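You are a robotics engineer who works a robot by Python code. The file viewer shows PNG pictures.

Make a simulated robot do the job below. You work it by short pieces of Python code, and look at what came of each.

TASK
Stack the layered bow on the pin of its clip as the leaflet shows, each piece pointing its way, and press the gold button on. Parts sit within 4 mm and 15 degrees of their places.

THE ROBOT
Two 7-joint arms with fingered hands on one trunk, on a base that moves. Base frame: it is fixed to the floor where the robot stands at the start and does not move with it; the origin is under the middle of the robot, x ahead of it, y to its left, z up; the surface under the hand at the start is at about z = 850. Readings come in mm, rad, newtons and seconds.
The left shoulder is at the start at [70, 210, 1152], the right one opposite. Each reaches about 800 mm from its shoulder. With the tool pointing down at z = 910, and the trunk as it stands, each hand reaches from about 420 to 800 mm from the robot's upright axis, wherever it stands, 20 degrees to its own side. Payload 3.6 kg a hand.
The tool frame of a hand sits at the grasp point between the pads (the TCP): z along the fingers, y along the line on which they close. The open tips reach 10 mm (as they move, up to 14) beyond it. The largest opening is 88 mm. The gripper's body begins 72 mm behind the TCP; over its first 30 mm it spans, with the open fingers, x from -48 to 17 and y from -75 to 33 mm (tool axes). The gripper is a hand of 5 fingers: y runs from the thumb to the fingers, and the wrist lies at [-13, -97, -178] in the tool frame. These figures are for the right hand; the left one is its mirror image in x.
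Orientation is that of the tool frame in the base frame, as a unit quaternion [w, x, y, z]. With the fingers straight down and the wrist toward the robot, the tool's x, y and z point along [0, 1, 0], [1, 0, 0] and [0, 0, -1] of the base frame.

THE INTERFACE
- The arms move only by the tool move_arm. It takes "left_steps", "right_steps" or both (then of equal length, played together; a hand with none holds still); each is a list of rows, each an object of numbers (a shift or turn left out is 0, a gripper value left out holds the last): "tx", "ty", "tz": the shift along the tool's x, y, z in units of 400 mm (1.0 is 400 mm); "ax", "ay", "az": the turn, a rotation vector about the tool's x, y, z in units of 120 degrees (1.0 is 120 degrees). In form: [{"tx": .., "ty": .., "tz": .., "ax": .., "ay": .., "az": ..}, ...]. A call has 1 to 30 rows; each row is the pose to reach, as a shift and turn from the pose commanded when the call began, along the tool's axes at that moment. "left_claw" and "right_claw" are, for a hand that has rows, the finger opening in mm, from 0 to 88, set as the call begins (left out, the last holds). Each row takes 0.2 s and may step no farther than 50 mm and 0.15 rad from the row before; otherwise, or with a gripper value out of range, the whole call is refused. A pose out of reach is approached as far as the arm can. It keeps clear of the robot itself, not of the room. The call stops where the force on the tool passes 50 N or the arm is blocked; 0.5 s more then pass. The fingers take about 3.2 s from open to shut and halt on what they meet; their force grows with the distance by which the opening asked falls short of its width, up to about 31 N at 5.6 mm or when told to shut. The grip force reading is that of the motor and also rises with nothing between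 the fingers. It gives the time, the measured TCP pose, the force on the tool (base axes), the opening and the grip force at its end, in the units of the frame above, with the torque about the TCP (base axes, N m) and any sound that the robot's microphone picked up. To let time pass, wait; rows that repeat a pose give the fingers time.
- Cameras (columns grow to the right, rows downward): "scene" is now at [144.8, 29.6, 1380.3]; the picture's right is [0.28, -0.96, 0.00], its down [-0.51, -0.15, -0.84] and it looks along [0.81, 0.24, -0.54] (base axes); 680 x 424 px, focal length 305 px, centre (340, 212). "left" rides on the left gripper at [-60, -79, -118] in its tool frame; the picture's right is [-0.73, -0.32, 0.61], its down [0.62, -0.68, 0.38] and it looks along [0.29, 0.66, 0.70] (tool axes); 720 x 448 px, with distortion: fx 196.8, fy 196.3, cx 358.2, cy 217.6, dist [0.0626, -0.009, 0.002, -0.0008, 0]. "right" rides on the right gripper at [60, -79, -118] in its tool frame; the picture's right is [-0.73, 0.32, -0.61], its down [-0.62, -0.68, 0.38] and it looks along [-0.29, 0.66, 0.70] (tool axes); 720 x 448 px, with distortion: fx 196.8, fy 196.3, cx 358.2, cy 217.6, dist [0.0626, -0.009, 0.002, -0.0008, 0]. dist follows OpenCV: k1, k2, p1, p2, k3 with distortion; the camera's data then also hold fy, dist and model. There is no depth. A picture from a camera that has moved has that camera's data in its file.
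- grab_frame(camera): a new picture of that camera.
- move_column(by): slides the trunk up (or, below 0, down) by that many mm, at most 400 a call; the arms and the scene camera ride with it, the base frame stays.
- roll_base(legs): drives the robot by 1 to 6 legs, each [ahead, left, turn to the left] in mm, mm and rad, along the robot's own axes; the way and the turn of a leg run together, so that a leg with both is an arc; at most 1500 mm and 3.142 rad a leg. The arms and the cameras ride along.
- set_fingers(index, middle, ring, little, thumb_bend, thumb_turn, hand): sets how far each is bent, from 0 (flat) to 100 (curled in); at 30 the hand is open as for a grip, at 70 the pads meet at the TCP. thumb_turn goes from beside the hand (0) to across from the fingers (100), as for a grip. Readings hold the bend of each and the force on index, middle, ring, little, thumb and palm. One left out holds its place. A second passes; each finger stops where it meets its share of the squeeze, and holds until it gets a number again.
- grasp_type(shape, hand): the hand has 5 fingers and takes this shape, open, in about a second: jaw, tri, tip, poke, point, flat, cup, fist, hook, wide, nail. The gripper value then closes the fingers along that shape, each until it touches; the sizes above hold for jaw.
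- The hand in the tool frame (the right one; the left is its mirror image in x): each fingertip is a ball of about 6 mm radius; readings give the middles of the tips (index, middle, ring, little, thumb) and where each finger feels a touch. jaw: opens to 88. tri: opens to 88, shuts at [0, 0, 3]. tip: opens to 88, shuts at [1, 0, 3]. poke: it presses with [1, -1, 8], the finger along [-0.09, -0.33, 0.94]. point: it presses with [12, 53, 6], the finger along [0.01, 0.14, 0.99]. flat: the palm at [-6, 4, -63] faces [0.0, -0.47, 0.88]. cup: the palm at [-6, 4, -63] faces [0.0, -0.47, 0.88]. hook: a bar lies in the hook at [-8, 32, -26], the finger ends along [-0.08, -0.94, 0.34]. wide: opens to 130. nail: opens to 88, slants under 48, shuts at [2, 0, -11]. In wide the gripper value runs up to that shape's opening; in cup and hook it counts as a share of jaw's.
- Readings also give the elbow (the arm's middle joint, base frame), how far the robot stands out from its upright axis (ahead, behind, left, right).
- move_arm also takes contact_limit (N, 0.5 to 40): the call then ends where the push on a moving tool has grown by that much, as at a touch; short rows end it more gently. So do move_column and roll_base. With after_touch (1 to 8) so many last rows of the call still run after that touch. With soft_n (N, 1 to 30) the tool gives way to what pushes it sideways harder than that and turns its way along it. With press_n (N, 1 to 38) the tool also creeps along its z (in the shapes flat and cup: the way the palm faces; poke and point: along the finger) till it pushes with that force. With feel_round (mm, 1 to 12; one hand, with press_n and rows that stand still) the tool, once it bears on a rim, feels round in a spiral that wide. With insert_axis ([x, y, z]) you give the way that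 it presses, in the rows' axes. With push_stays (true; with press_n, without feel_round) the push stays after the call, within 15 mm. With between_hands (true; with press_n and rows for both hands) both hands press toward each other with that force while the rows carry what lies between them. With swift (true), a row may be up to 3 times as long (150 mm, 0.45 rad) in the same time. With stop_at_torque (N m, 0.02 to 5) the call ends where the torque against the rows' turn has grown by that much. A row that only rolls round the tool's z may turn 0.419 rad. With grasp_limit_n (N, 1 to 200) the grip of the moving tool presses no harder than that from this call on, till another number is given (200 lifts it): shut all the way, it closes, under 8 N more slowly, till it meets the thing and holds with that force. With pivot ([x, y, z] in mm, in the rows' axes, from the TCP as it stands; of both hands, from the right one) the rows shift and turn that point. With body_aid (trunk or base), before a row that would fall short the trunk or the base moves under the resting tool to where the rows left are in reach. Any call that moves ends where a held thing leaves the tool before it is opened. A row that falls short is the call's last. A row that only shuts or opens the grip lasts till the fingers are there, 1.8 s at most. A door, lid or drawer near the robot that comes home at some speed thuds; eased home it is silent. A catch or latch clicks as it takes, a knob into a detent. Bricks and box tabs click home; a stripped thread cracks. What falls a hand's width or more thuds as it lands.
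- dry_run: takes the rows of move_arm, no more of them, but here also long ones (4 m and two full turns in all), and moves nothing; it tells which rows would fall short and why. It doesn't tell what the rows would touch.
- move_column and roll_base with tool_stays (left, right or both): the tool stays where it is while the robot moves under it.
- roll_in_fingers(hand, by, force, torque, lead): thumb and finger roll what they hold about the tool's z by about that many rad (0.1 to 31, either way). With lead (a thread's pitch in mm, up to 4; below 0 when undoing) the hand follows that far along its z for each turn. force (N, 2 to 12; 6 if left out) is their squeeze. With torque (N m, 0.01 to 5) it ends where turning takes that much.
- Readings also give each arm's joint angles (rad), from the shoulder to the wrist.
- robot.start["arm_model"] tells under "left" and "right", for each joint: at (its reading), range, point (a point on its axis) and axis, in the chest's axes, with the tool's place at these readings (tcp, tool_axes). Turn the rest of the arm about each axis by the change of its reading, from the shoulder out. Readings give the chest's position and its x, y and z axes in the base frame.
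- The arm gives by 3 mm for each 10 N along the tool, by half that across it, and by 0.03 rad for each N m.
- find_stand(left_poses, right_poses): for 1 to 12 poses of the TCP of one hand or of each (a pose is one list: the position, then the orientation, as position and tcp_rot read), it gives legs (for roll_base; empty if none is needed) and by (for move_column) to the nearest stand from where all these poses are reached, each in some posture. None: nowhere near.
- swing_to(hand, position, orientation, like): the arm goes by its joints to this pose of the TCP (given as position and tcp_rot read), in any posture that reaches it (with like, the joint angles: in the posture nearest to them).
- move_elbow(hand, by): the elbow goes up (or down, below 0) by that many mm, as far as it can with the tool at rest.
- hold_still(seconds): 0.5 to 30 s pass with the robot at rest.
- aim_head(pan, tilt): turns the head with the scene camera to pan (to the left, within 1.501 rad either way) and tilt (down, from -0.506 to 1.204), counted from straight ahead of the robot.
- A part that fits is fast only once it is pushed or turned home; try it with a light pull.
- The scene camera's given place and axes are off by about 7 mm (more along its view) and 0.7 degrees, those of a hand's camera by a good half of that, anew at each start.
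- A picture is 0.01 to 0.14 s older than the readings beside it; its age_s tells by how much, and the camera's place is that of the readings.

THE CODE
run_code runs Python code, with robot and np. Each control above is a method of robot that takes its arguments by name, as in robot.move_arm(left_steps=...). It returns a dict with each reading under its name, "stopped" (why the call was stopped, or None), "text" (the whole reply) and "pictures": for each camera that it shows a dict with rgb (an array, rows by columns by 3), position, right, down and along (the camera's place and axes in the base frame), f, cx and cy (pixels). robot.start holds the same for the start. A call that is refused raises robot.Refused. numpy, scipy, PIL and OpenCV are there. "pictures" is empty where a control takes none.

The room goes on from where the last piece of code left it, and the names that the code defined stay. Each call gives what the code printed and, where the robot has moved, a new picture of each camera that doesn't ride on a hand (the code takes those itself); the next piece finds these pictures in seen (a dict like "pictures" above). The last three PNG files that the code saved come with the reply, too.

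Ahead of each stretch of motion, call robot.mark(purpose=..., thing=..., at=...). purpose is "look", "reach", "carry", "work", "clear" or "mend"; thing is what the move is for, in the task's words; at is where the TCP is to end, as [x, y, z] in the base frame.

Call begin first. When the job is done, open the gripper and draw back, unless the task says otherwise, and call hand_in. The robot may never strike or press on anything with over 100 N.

Request:
begin()

```text
The code runs in /workdir/runs/start0.
clock: 0.0
left_position: [354.7, 444.5, 1168.5]
left_tcp_rot: [-0.001, 0.708, 0.707, 0.0]
left_wrist_force: [0.9, -0.5, 0.3]
left_wrist_torque: [0.01, 0.02, -0.01]
left_gripper_width: 87.7
left_grip_force: 0.0
left_shape: jaw
left_bend: [30.0, 30.0, 30.0, 30.0, 30.0, 97.0]
left_finger forces: [0.1, 0.0, 0.0, 0.0, 0.0, 0.1]
left_fingertips: [[-4.8, 48.7, 2.1], [9.3, 49.8, 3.5], [22.9, 50.2, 0.4], [36.7, 47.6, -16.5], [-0.2, -49.5, 1.2]]
left_joint angles: [0.925, 2.054, -0.487, 2.035, 1.929, -1.223, 0.216]
left_elbow: [-20.0, 489.0, 1252.1]
right_position: [472.8, 41.3, 1122.8]
right_tcp_rot: [0.001, 0.707, 0.707, 0.0]
right_wrist_force: [-0.3, -1.1, -0.8]
right_wrist_torque: [0.01, 0.04, 0.01]
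right_gripper_width: 87.7
right_grip_force: 0.0
right_shape: jaw
right_bend: [30.0, 30.0, 30.0, 30.0, 30.0, 97.0]
right_finger forces: [0.0, 0.1, 0.1, 0.0, 0.0, 0.1]
right_fingertips: [[5.0, 48.9, 1.9], [-8.6, 50.3, 3.3], [-22.8, 49.9, 0.7], [-35.7, 48.2, -16.1], [0.1, -49.9, 1.5]]
right_joint angles: [2.182, 0.257, -1.737, 1.822, -1.648, 1.41, -1.566]
right_elbow: [323.0, -259.3, 1321.0]
trunk travel left (down, up): [-688.0, 252.0]
robot x, y, heading: [-0.3, 1.2, -0.003]
stands out: [536.0, 267.0, 559.0, 313.0]
chest position: [2.4, 2.3, 1152.0]
chest axes: [[1.0, 0.0, -0.0018], [0.0, 1.0, -0.0016], [0.0018, 0.0016, 1.0]]
head pan, tilt: [0.288, 0.564]
at 0 s; pictures: scene
```

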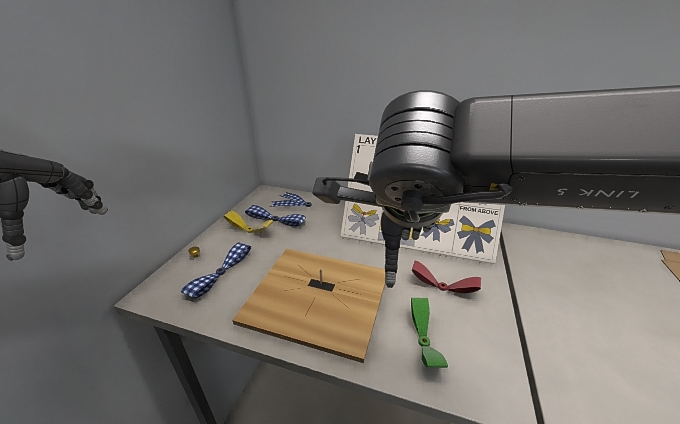

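```python
from PIL import Image
import cv2, json
print(robot.start.keys())
print(robot.start["arm_model"])
def save(p,name,scale=2,box=None):
    im=Image.fromarray(p['rgb'])
    if box: im=im.crop(box)
    im=im.resize((int(im.width*scale),int(im.height*scale)),Image.LANCZOS)
    im.save(name)
P={}
for c in ['scene','left','right']:
    r=robot.grab_frame(camera=c)
    P[c]=r['pictures'][c]
    print({k:v for k,v in P[c].items() if k!='rgb'})
    save(P[c],c+'.png')
```

```text
dict_keys(['stopped', 'text', 'clock', 'left_position', 'left_tcp_rot', 'left_wrist_force', 'left_wrist_torque', 'left_gripper_width', 'left_grip_force', 'left_shape', 'left_bend', 'left_finger forces', 'left_fingertips', 'left_joint angles', 'left_elbow', 'right_position', 'right_tcp_rot', 'right_wrist_force', 'right_wrist_torque', 'right_gripper_width', 'right_grip_force', 'right_shape', 'right_bend', 'right_finger forces', 'right_fingertips', 'right_joint angles', 'right_elbow', 'trunk travel left (down, up)', 'robot x, y, heading', 'stands out', 'chest position', 'chest axes', 'head pan, tilt', 'pictures', 'arm_model'])
{'left': {'at': [0.92485, 2.05443, -0.48764, 2.03505, 1.92859, -1.22435, 0.21572], 'range': [[-1.15192, 2.96706], [-0.40143, 2.56563], [-2.56563, 2.56563], [0.03491, 2.51327], [-2.86234, 2.86234], [-1.41372, 1.41372], [-3.00197, 3.00197]], 'point': [[68.0, 140.5, 0.5], [68.0, 208.5, 0.6], [33.7, 289.9, 26.4], [-21.0, 486.2, 100.0], [67.9, 493.3, 139.7], [253.6, 453.3, 195.9], [286.8, 453.4, 152.0]], 'axis': [[0.0, -1.0, -0.0016], [0.6005, -0.0013, 0.7996], [0.3719, -0.8848, -0.2807], [0.344, 0.4122, -0.8437], [-0.9374, 0.202, -0.2835], [-0.1706, -0.9765, -0.1315], [-0.6038, -0.0019, 0.7971]], 'slides': [False, False, False, False, False, False, False], 'tcp': [350.9, 441.1, 18.3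], 'tool_axes': [[0.0, 1.0, 0.0023], [1.0, 0.0, 0.0025], [0.0025, 0.0023, -1.0]]}, 'right': {'at': [2.18219, 0.25639, -1.73608, 1.82177, -1.64829, 1.41058, -1.56521], 'range': [[-1.15192, 2.96706], [-0.40143, 2.56563], [-2.56563, 2.56563], [0.03491, 2.51327], [-2.86234, 2.86234], [-1.41372, 1.41372], [-3.00197, 3.00197]], 'point': [[68.0, -144.2, 0.0], [68.0, -212.1, -0.1], [140.8, -235.5, 51.1], [319.4, -262.4, 170.9], [352.5, -170.7, 174.8], [371.0, 24.9, 149.5], [404.3, 25.0, 105.7]], 'axis': [[0.0, -1.0, -0.0016], [0.5754, 0.0013, -0.8178], [0.7911, -0.2545, 0.5562], [-0.5335, 0.1578, 0.831], [0.0934, 0.9874, -0.1275], [-0.7968, -0.0027, -0.6042], [0.6042, 0.0016, -0.7968]], 'slides': [False, False, False, False, False, False, False], 'tcp': [468.5, 37.9, -28.0], 'tool_axes': [[0.0014, 1.0, 0.003], [1.0, -0.0014, 0.003], [0.003, 0.003, -1.0]]}}
{'position': array([ 144.8,   29.6, 1380.3]), 'right': array([ 0.2841, -0.9588,  0.001 ]), 'down': array([-0.5144, -0.1533, -0.8438]), 'along': array([ 0.8091,  0.2392, -0.5367]), 'f': 305.3, 'cx': 340.0, 'cy': 212.0, 'age_s': 0.035}
{'position': array([ 276.3,  385.4, 1284.5]), 'right': array([-0.3256, -0.7262, -0.6055]), 'down': array([-0.6812,  0.6243, -0.3825]), 'along': array([ 0.6557,  0.2879, -0.698 ]), 'f': 196.8, 'cx': 358.2, 'cy': 217.6, 'fy': 196.3, 'dist': array([ 0.0626, -0.009 ,  0.002 , -0.0008,  0.    ]), 'model': 'radial', 'age_s': 0.037}
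{'position': array([ 393.4,  102.1, 1239.3]), 'right': array([ 0.3214, -0.7276,  0.606 ]), 'down': array([-0.6827, -0.6216, -0.3841]), 'along': array([ 0.6562, -0.2903, -0.6965]), 'f': 196.8, 'cx': 358.2, 'cy': 217.6, 'fy': 196.3, 'dist': array([ 0.0626, -0.009 ,  0.002 , -0.0008,  0.    ]), 'model': 'radial', 'age_s': 0.03}
at 0 s; pictures: scene.png, left.png, right.png
```

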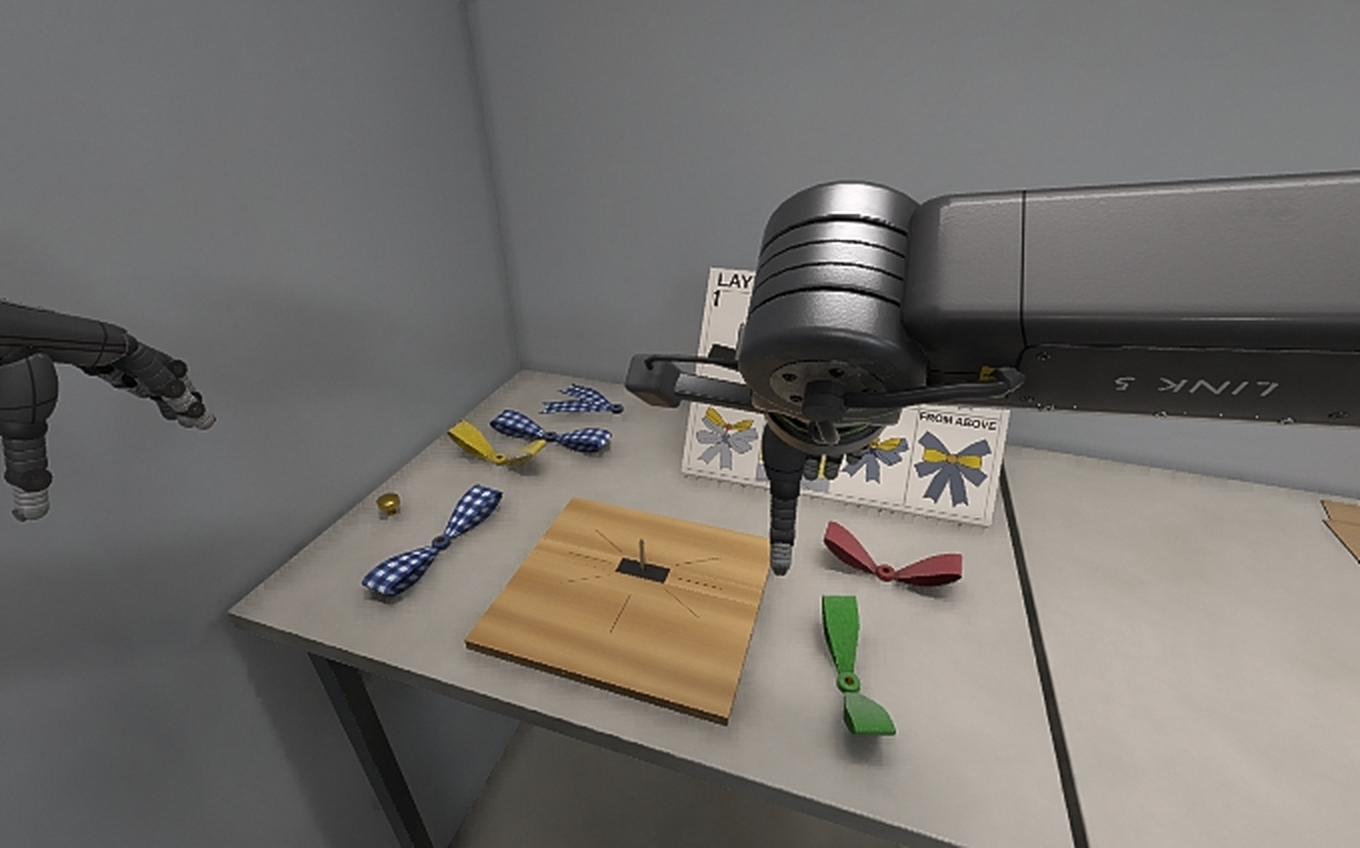

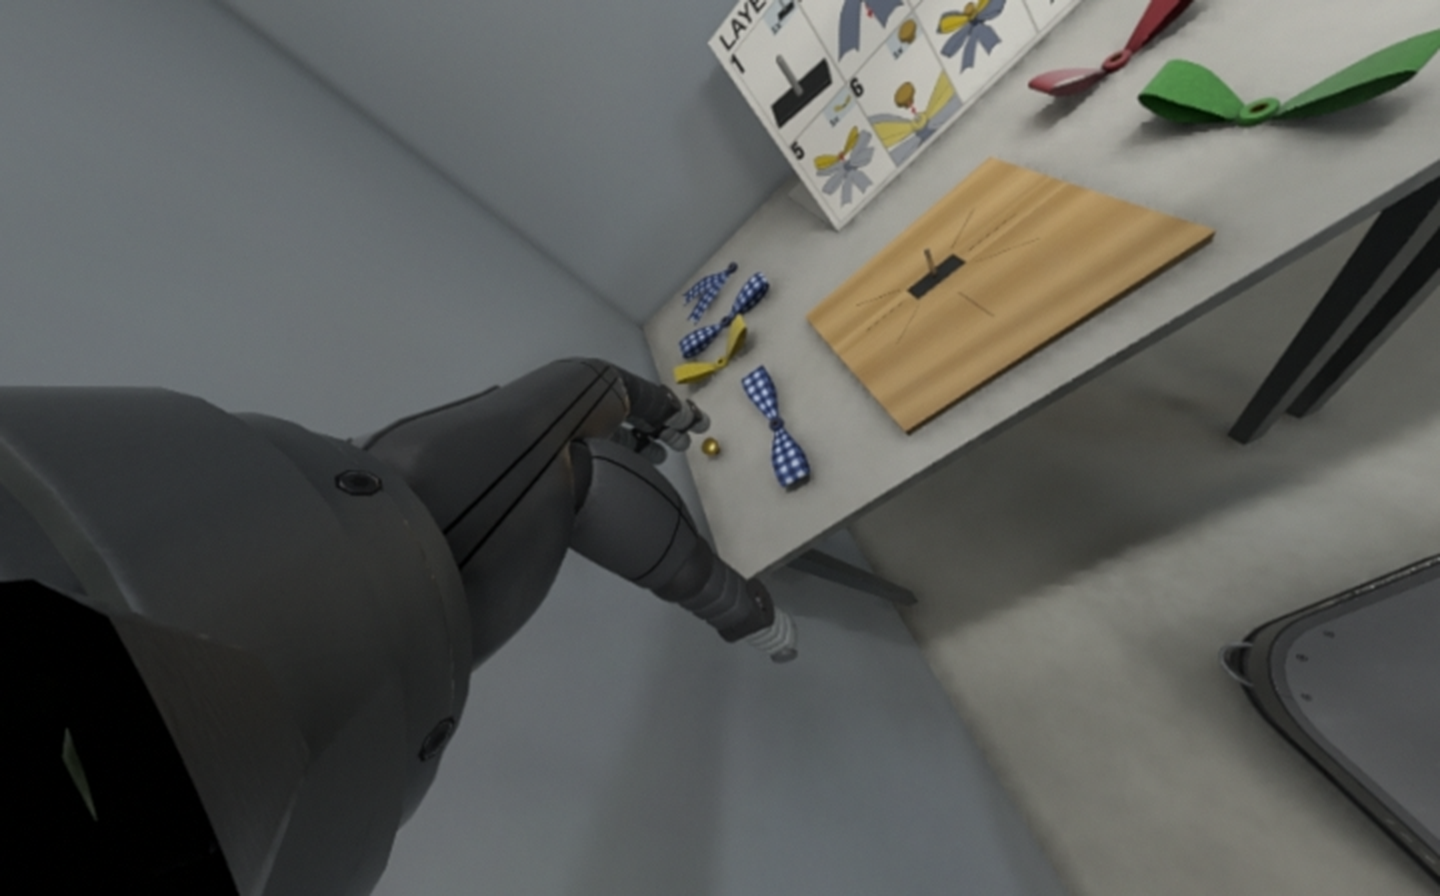

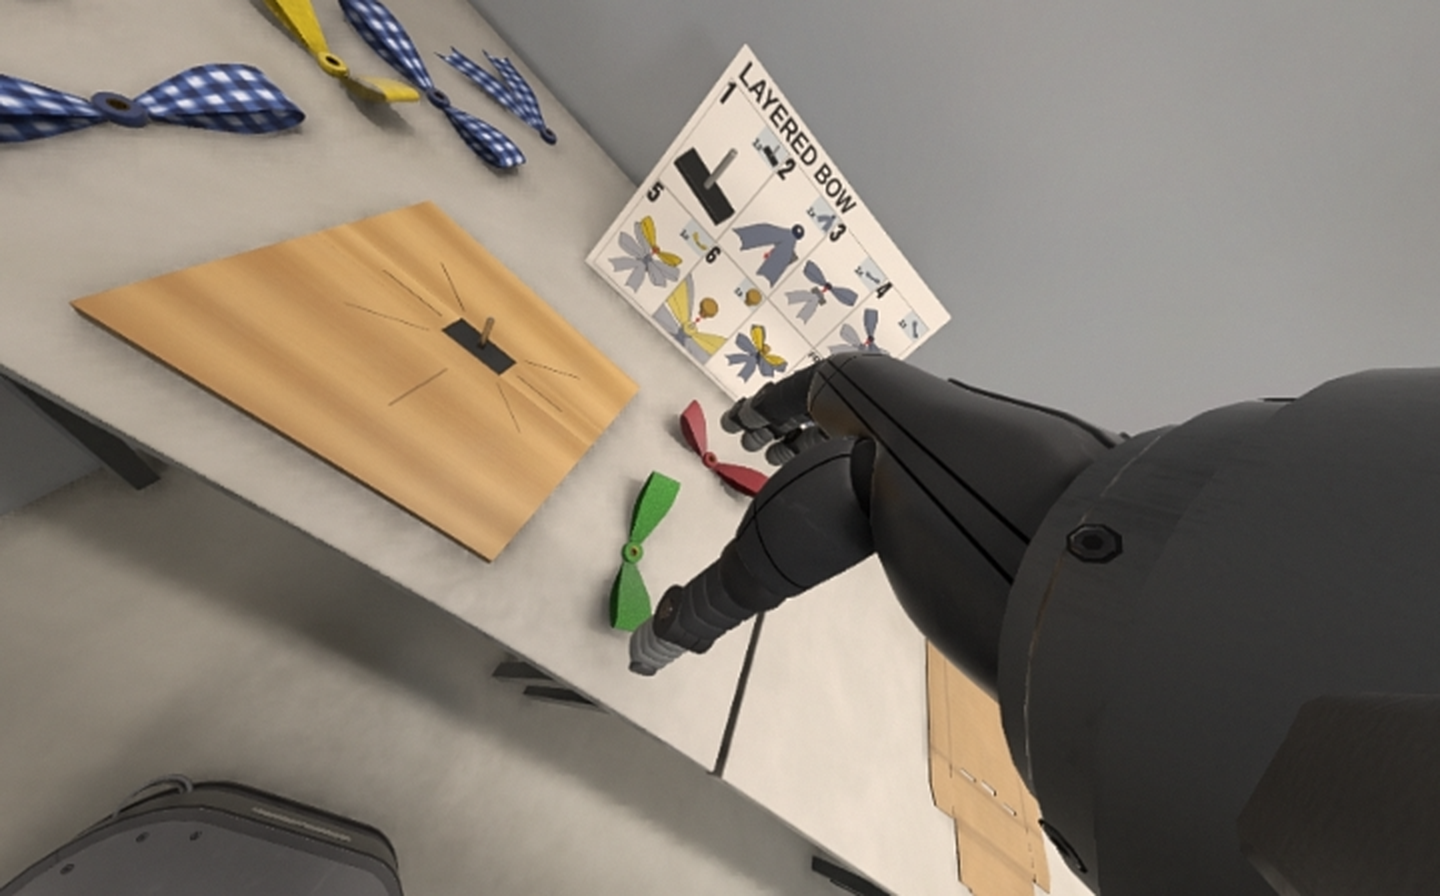

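```python
from scipy.spatial.transform import Rotation as Rot, Slerp
def grab(c,n=4):
    ps=[robot.grab_frame(camera=c)['pictures'][c] for i in range(n)]
    p=dict(ps[-1]); p['rgb']=np.mean([q['rgb'].astype(float) for q in ps],0).round().astype(np.uint8)
    return p
def camR(p):
    R=np.array([p['right'],p['down'],p['along']],float).T
    u,s,v=np.linalg.svd(R); return u@v
def K(p): return np.array([[p['f'],0,p['cx']],[0,p.get('fy',p['f']),p['cy']],[0,0,1.]])
def D(p): return np.array(p.get('dist',np.zeros(5)),float)
def proj(p,X):
    X=np.atleast_2d(np.array(X,float)); Xc=(X-p['position'])@camR(p)
    x=Xc[:,0]/Xc[:,2]; y=Xc[:,1]/Xc[:,2]; k1,k2,p1,p2,k3=D(p); r2=x*x+y*y
    rad=1+k1*r2+k2*r2**2+k3*r2**3
    xd=x*rad+2*p1*x*y+p2*(r2+2*x*x); yd=y*rad+p1*(r2+2*y*y)+2*p2*x*y
    k=K(p); uv=np.stack([k[0,0]*xd+k[0,2],k[1,1]*yd+k[1,2]],1)
    uv[(Xc[:,2]<=0)|(r2>6.5)]=-1000
    return uv
def ray(p,uv):
    xy=cv2.undistortPointsIter(np.array([[uv]],float),K(p),D(p),None,None,(3,100,1e-10))[0,0]
    d=camR(p)@np.array([xy[0],xy[1],1]); return d/np.linalg.norm(d)
def onz(p,uv,z):
    d=ray(p,uv); return p['position']+d*(z-p['position'][2])/d[2]
def tri(*obs):
    A=np.zeros((3,3));b=np.zeros(3)
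    for p,uv in obs:
        d=ray(p,uv);M=np.eye(3)-np.outer(d,d);A+=M;b+=M@p['position']
    X=np.linalg.solve(A,b)
    res=[np.linalg.norm(np.cross(X-p['position'],ray(p,uv))) for p,uv in obs]
    return X.round(1),np.round(res,1)
def topview(p,x0,x1,y0,y1,z,s=3,grid=20):
    # up = +x, right = -y
    H=int((x1-x0)*s);W=int((y1-y0)*s)
    xs=x1-np.arange(H)/s; ys=y1-np.arange(W)/s
    X,Y=np.meshgrid(xs,ys,indexing='ij')
    uv=proj(p,np.stack([X.ravel(),Y.ravel(),np.full(X.size,z)],1)).reshape(H,W,2).astype(np.float32)
    im=cv2.remap(p['rgb'],uv[...,0],uv[...,1],cv2.INTER_CUBIC)
    if grid:
        ov=im.copy()
        for x in range(int(np.ceil(x0/grid)*grid),int(x1)+1,grid):
            cv2.line(ov,(0,int(round((x1-x)*s))),(W,int(round((x1-x)*s))),(0,255,255),1)
        for y in range(int(np.ceil(y0/grid)*grid),int(y1)+1,grid):
            cv2.line(ov,(int(round((y1-y)*s)),0),(int(round((y1-y)*s)),H),(0,255,255),1)
        im=cv2.addWeighted(ov,.25,im,.75,0)
        for x in range(int(np.ceil(x0/grid)*grid),int(x1)+1,grid):
            cv2.putText(im,str(x),(2,int((x1-x)*s)-2),0,.4,(255,0,0),1)
        for y in range(int(np.ceil(y0/grid)*grid),int(y1)+1,grid):
            cv2.putText(im,str(y),(int((y1-y)*s)+2,H-4),0,.4,(255,0,0),1)
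    return im
S0=grab('scene');L0=grab('left');R0=grab('right')
h=lambda u,v:((u+.5)/2-.5,(v+.5)/2-.5)
print('pin top',tri((S0,h(641,540)),(L0,h(927,251)),(R0,h(491,318))))
print('pin base',tri((S0,h(643,570)),(L0,h(935,276)),(R0,h(481,346))))
print('board FL',tri((S0,h(466,642)),(L0,h(907,430)),(R0,h(71,303))))
print('board FR',tri((S0,h(727,718)),(L0,h(1215,231)),(R0,h(492,560))))
print('board BL',tri((S0,h(573,498)),(L0,h(806,317)),(R0,h(428,202))))
print('blue1',tri((S0,h(441,541)),(L0,h(776,424)),(R0,h(118,103))))
print('blue2',tri((S0,h(551,436)),(L0,h(726,321)),(R0,h(439,97))))
print('yellow',tri((S0,h(501,458)),(L0,h(720,362)),(R0,h(333,62))))
print('tails',tri((S0,h(617,408)),(L0,h(733,267)),(R0,h(549,135))))
print('button',tri((S0,h(388,501)),(L0,h(710,446))))
print('green',tri((S0,h(848,681)),(L0,h(1260,107)),(R0,h(633,551))))
print('leaflet TL',tri((S0,h(710,267)),(L0,h(708,42)),(R0,h(746,44))))
print('leaflet BL',tri((S0,h(682,473)),(L0,h(837,229)),(R0,h(585,261))))
Image.fromarray(topview(S0,380,900,-150,650,853,s=1.8,grid=50)).save('a.png')
Image.fromarray(topview(R0,380,900,-150,650,853,s=1.8,grid=50)).save('b.png')
Image.fromarray(topview(L0,380,900,-150,650,853,s=1.8,grid=50)).save('c.png')
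```

```text
pin top (array([636.3, 215.1, 900. ]), array([10.5,  5.2,  5.7]))
pin base (array([636.8, 214.3, 853.9]), array([11.7,  7.3,  4.8]))
board FL (array([491.1, 359. , 852.7]), array([12.9,  9.3,  3.9]))
board FR (array([482.9,  78.7, 849.6]), array([8.7, 7.2, 2.7]))
board BL (array([736.1, 349.6, 855. ]), array([13.1,  7.1,  6.4]))
blue1 (array([619.1, 477.7, 848.9]), array([14.4,  7.4,  7.2]))
blue2 (array([873.1, 449.9, 853. ]), array([15.6,  6.7,  9.5]))
yellow (array([802.5, 499.4, 849.1]), array([15.7,  8.1,  8. ]))
tails (array([980.3, 379.4, 854.5]), array([15.2,  6.5, 10.4]))
button (array([634.4, 566.3, 879.7]), array([11.4, 11.4]))
green (array([554.9, -26.7, 848.7]), array([8.4, 6.5, 3.5]))
leaflet TL (array([ 979.8,  223.9, 1109.9]), array([11.3,  5.3, 11.2]))
leaflet BL (array([843.1, 225.9, 848.7]), array([14.1,  9.2,  6.9]))
at 0 s; pictures: a.png, b.png, c.png
```

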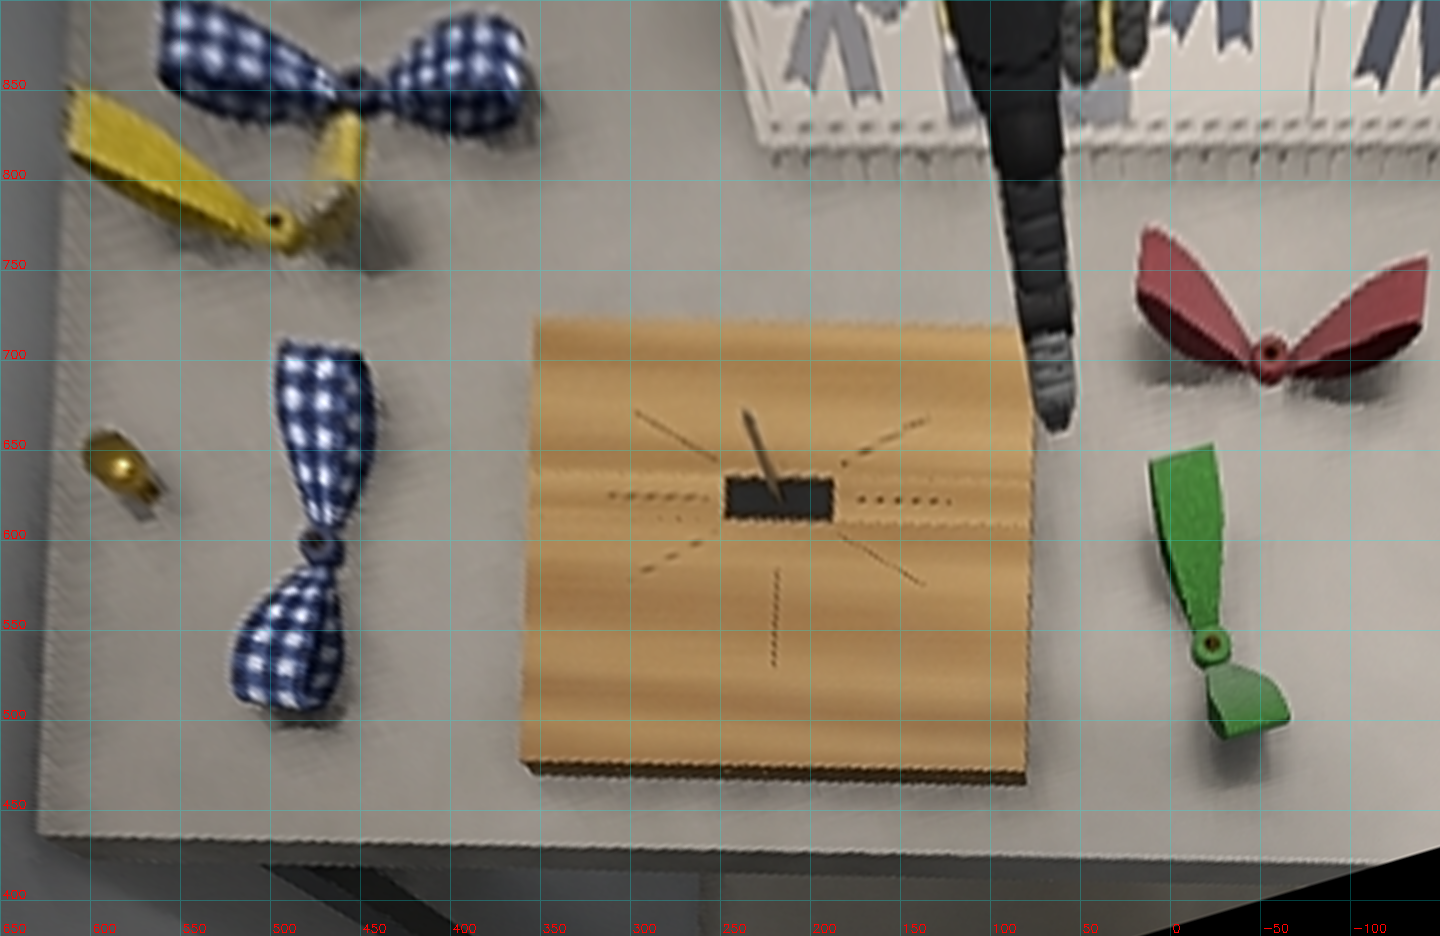

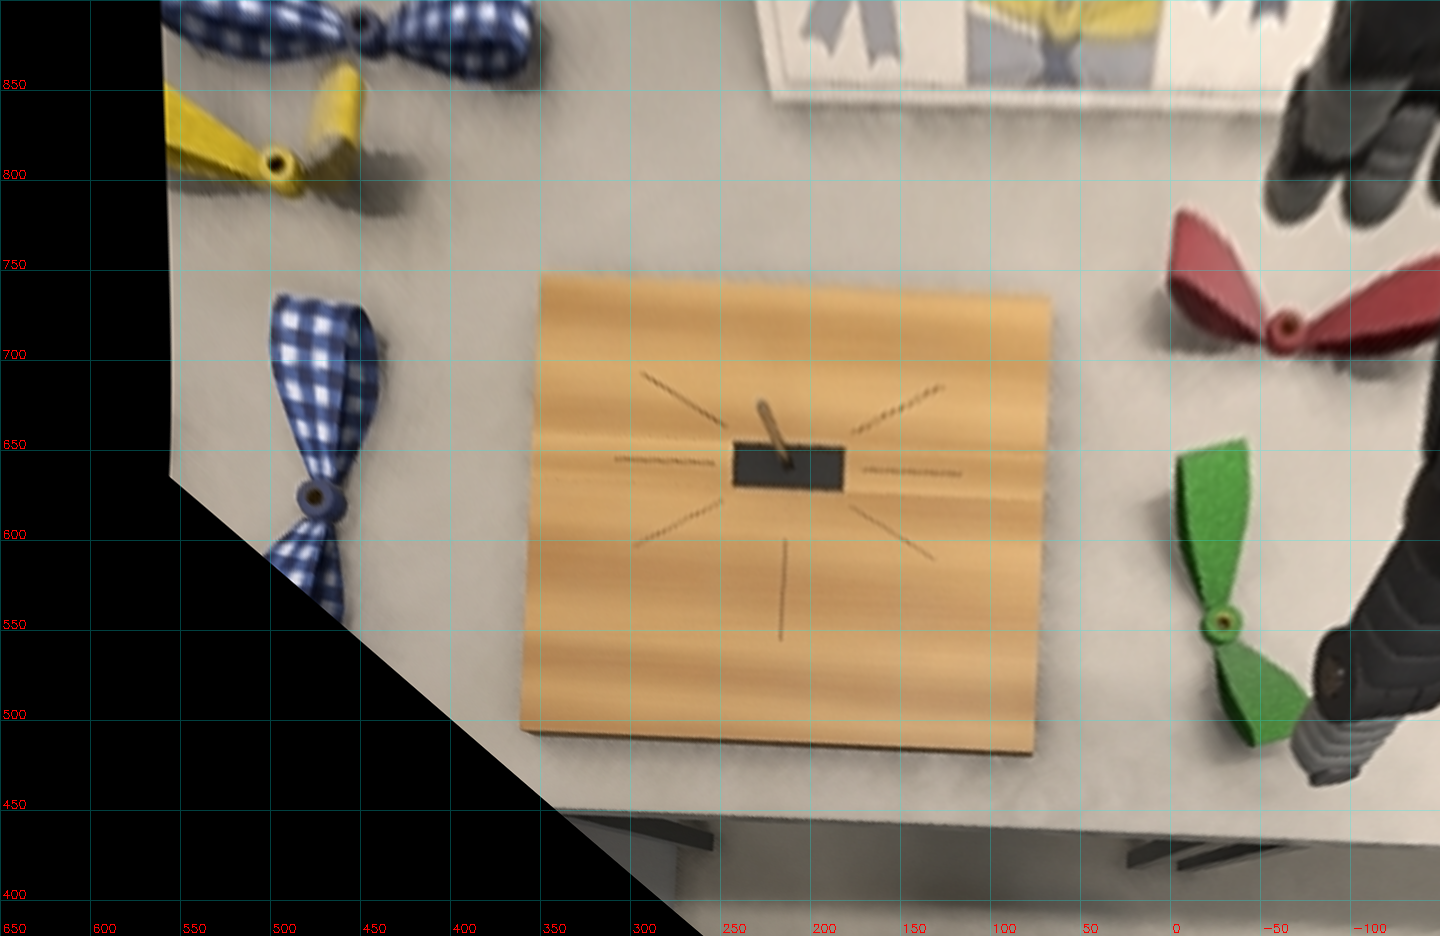

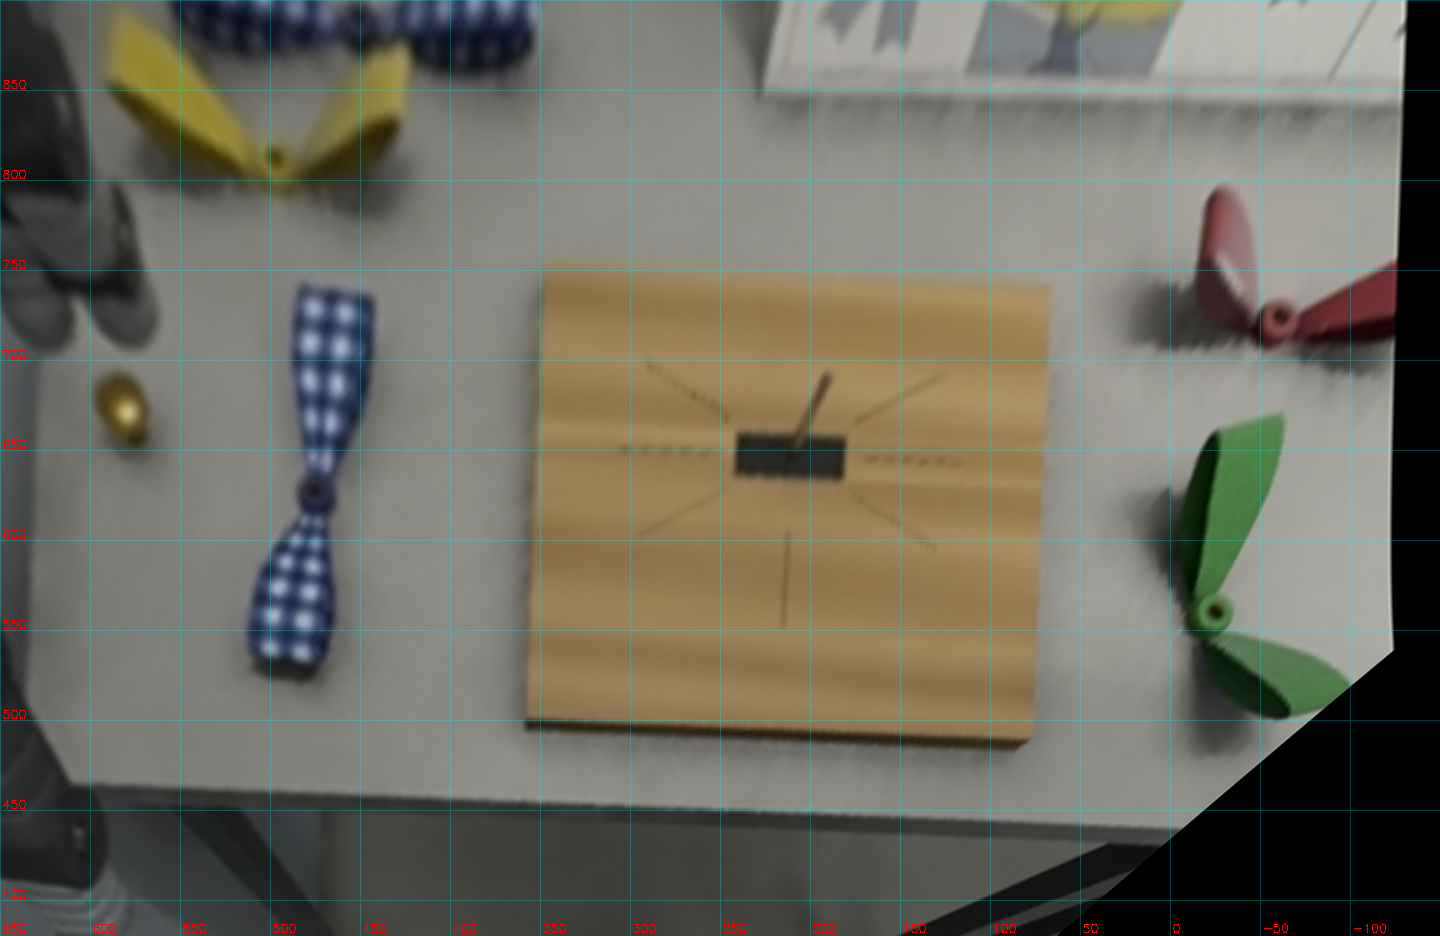

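```python
def planeview(p,o,u,v,W,H,s):
    a=np.arange(int(W*s))/s;b=np.arange(int(H*s))/s
    B,A=np.meshgrid(b,a,indexing='ij')
    X=o+A.ravel()[:,None]*u+B.ravel()[:,None]*v
    uv=proj(p,X).reshape(len(b),len(a),2).astype(np.float32)
    return cv2.remap(p['rgb'],uv[...,0],uv[...,1],cv2.INTER_LANCZOS4)
TL=np.array([980,224,1110.]);BL=np.array([846,226,851.])
v=(BL-TL);v/=np.linalg.norm(v);u=np.array([-0.035,-1,0])
Image.fromarray(planeview(R0,TL-25*u-25*v,u,v,500,345,3)).save('a.png')
Image.fromarray(planeview(S0,TL-25*u-25*v,u,v,500,345,3)).save('b.png')
Image.fromarray(planeview(L0,TL-25*u-25*v,u,v,500,345,3)).save('c.png')
```

```text
at 0 s; pictures: a.png, b.png, c.png
```

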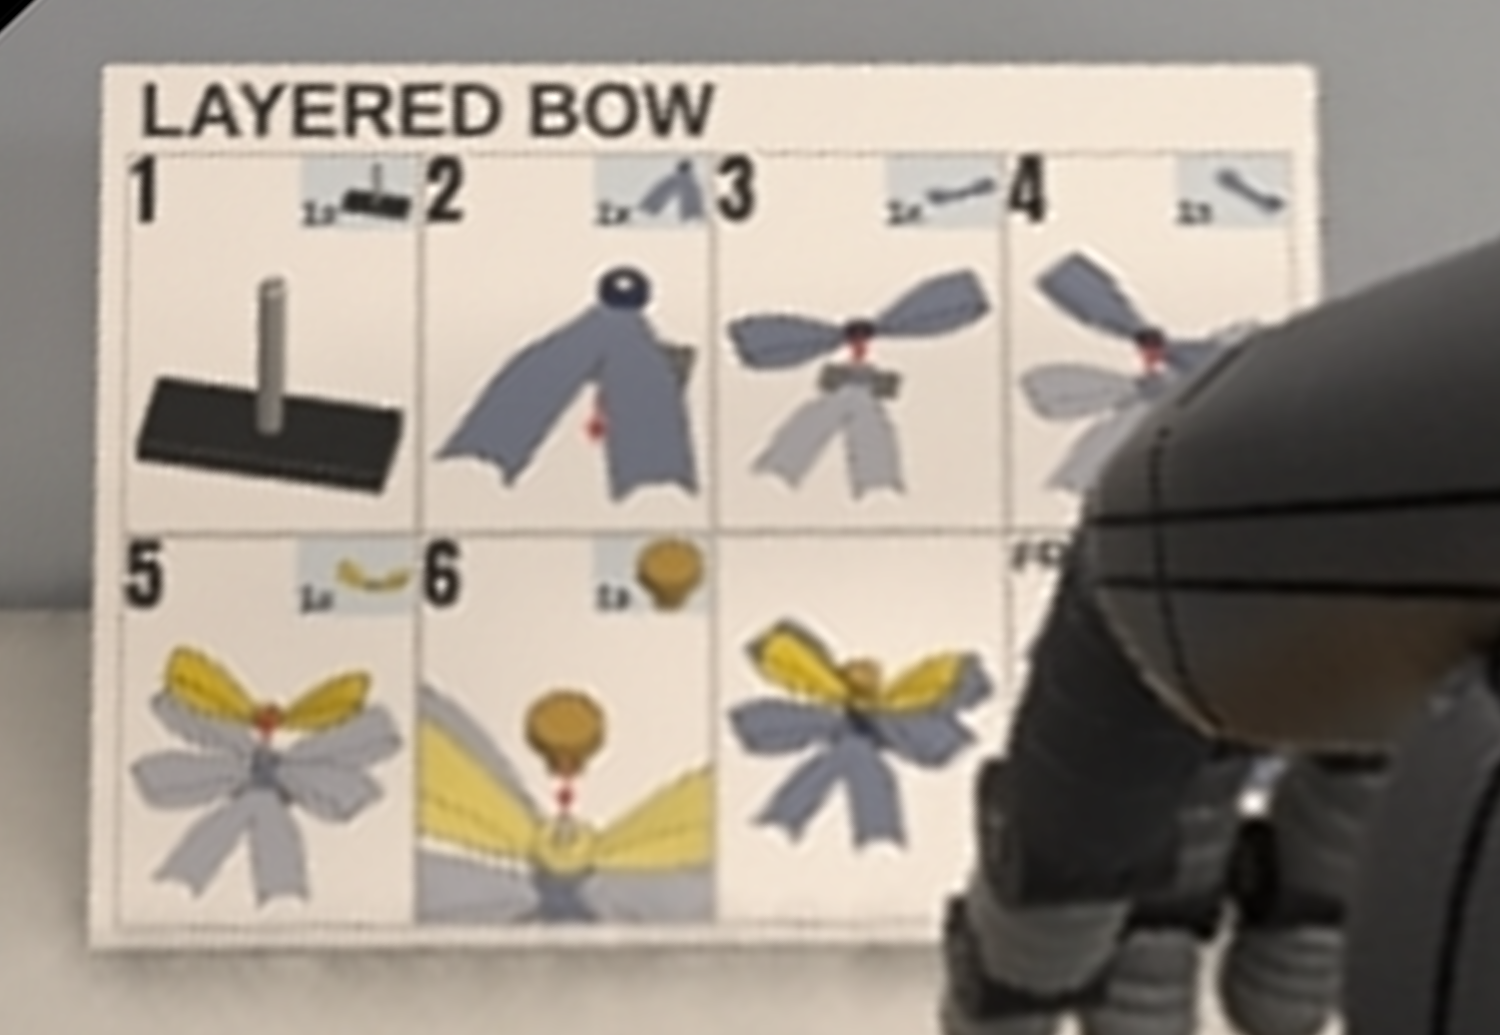

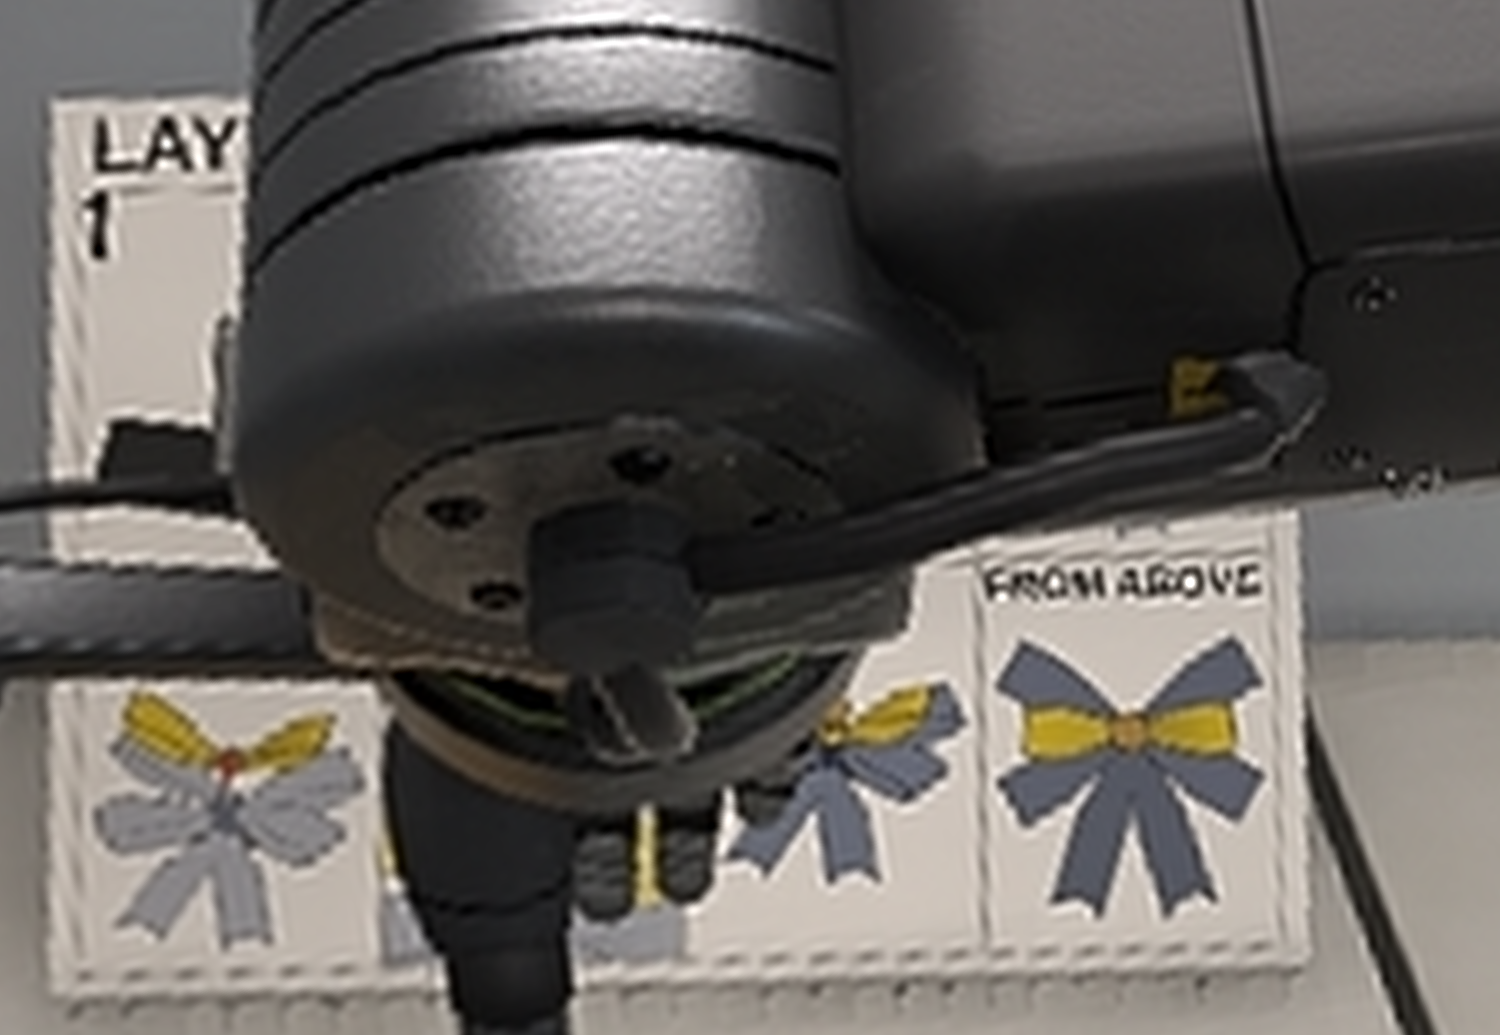

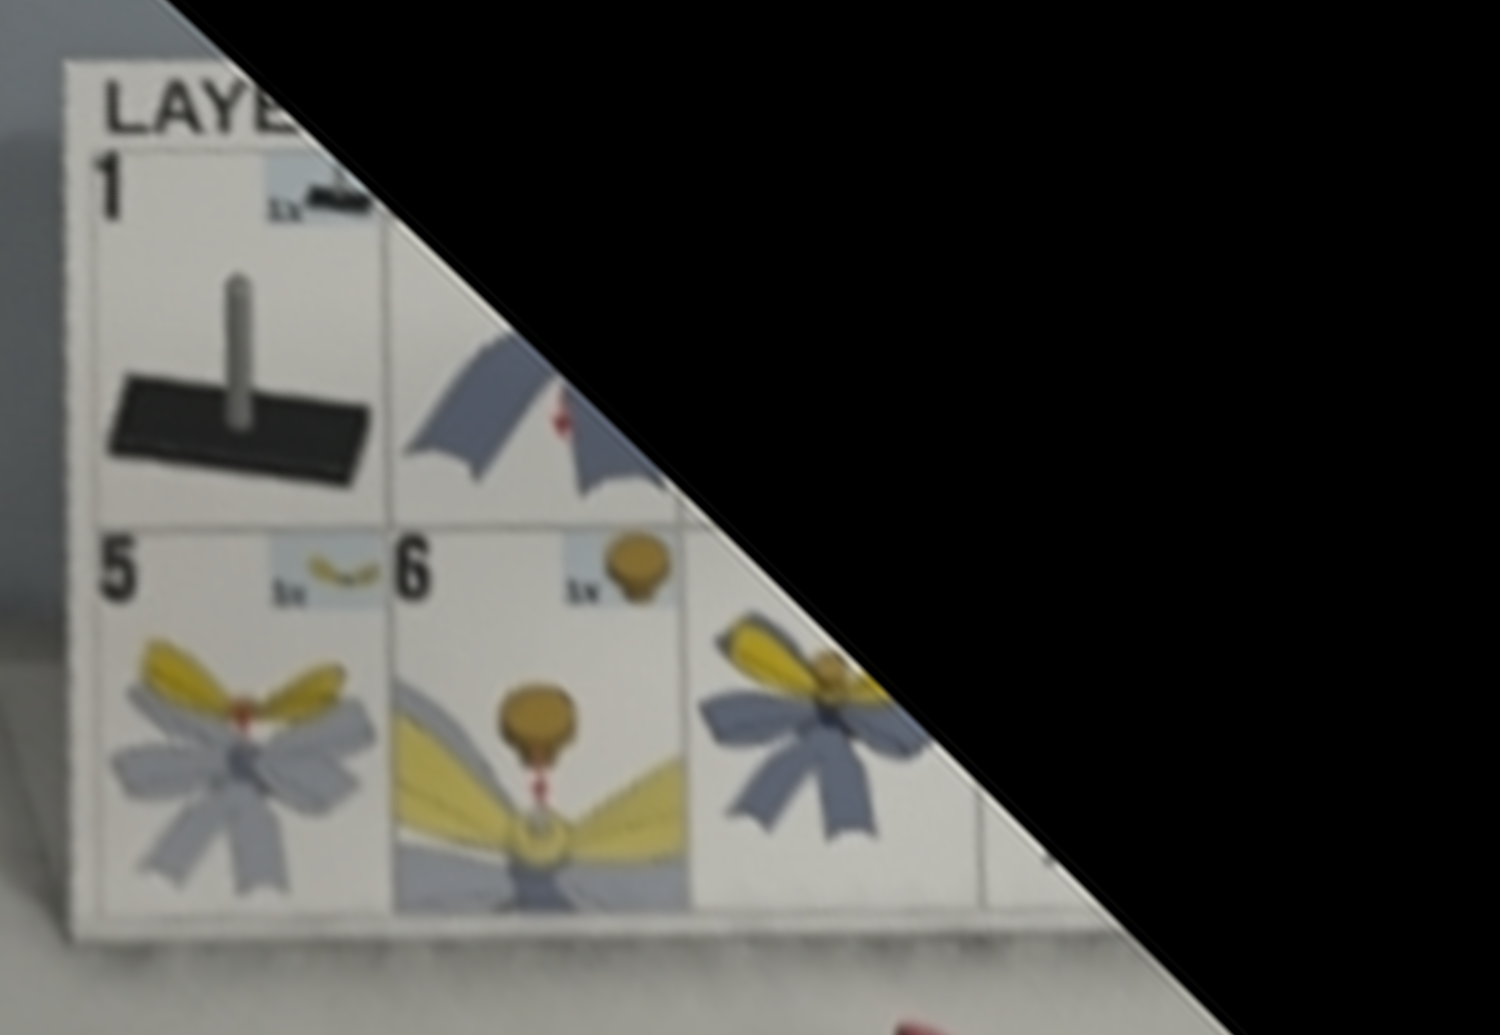

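```python
print('wall floor line',onz(L0,h(850,520),0),onz(L0,h(1070,890),0),onz(S0,h(520,725),0),onz(S0,h(452,846),0))
print('base front',onz(L0,h(1250,650),250),onz(R0,h(350,810),250),onz(R0,h(200,782),250))
def zoom(p,c,r=40,s=8,marks=None,grid=10):
    u0=int(round(c[0]))-r;v0=int(round(c[1]))-r
    M=np.array([[s,0,-u0*s],[0,s,-v0*s]],float)
    im=cv2.warpAffine(p['rgb'],M,(2*r*s,2*r*s),flags=cv2.INTER_CUBIC)
    if grid:
        for u in range(int(np.ceil(u0/grid)*grid),u0+2*r,grid):
            cv2.line(im,((u-u0)*s,0),((u-u0)*s,8),(255,0,0),1);cv2.putText(im,str(u),((u-u0)*s-12,20),0,.4,(255,0,0),1)
            for v in range(int(np.ceil(v0/grid)*grid),v0+2*r,grid):
                cv2.circle(im,((u-u0)*s,(v-v0)*s),1,(0,255,255),-1)
        for v in range(int(np.ceil(v0/grid)*grid),v0+2*r,grid):
            cv2.line(im,(0,(v-v0)*s),(8,(v-v0)*s),(255,0,0),1);cv2.putText(im,str(v),(10,(v-v0)*s+4),0,.4,(255,0,0),1)
    for m,col in (marks or []):
        q=((np.atleast_2d(m)-[u0,v0])*s*16).round().astype(np.int32)
        if len(q)==1: cv2.circle(im,tuple(int(a) for a in q[0]),40,col,-1,cv2.LINE_AA,4)
        else: cv2.polylines(im,[q],False,col,1,cv2.LINE_AA,4)
    return im
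def tile(ims,n):
    while len(ims)%n: ims=ims+[np.zeros_like(ims[0])]
    return np.vstack([np.hstack(ims[i:i+n]) for i in range(0,len(ims),n)])
def sv(im,name): Image.fromarray(im).save(name)
sv(tile([zoom(R0,h(118,103),30),zoom(R0,h(333,62),30),zoom(R0,h(500,100),30),zoom(R0,h(485,335),30),zoom(S0,h(388,501),15,16),zoom(L0,h(710,446),15,16)],3),'a.png')
sv(tile([zoom(S0,h(550,420),60,6),zoom(L0,h(725,325),40,9)],2),'b.png')
sv(np.hstack([topview(p,740,1100,320,620,850,s=1.8,grid=50) for p in (S0,L0,R0)]),'c.png')
```

```text
wall floor line [802.21137131 617.17392247   0.        ] [  6.88070453 665.66442524   0.        ] [842.49072419 632.29977779   0.        ] [ 5.73542029e+02  6.36421129e+02 -2.27373675e-13]
base front [218.30824764 191.76483027 250.        ] [252.23985509 -31.29044274 250.        ] [235.99018088 149.27740274 250.        ]
at 0 s; pictures: a.png, b.png, c.png
```

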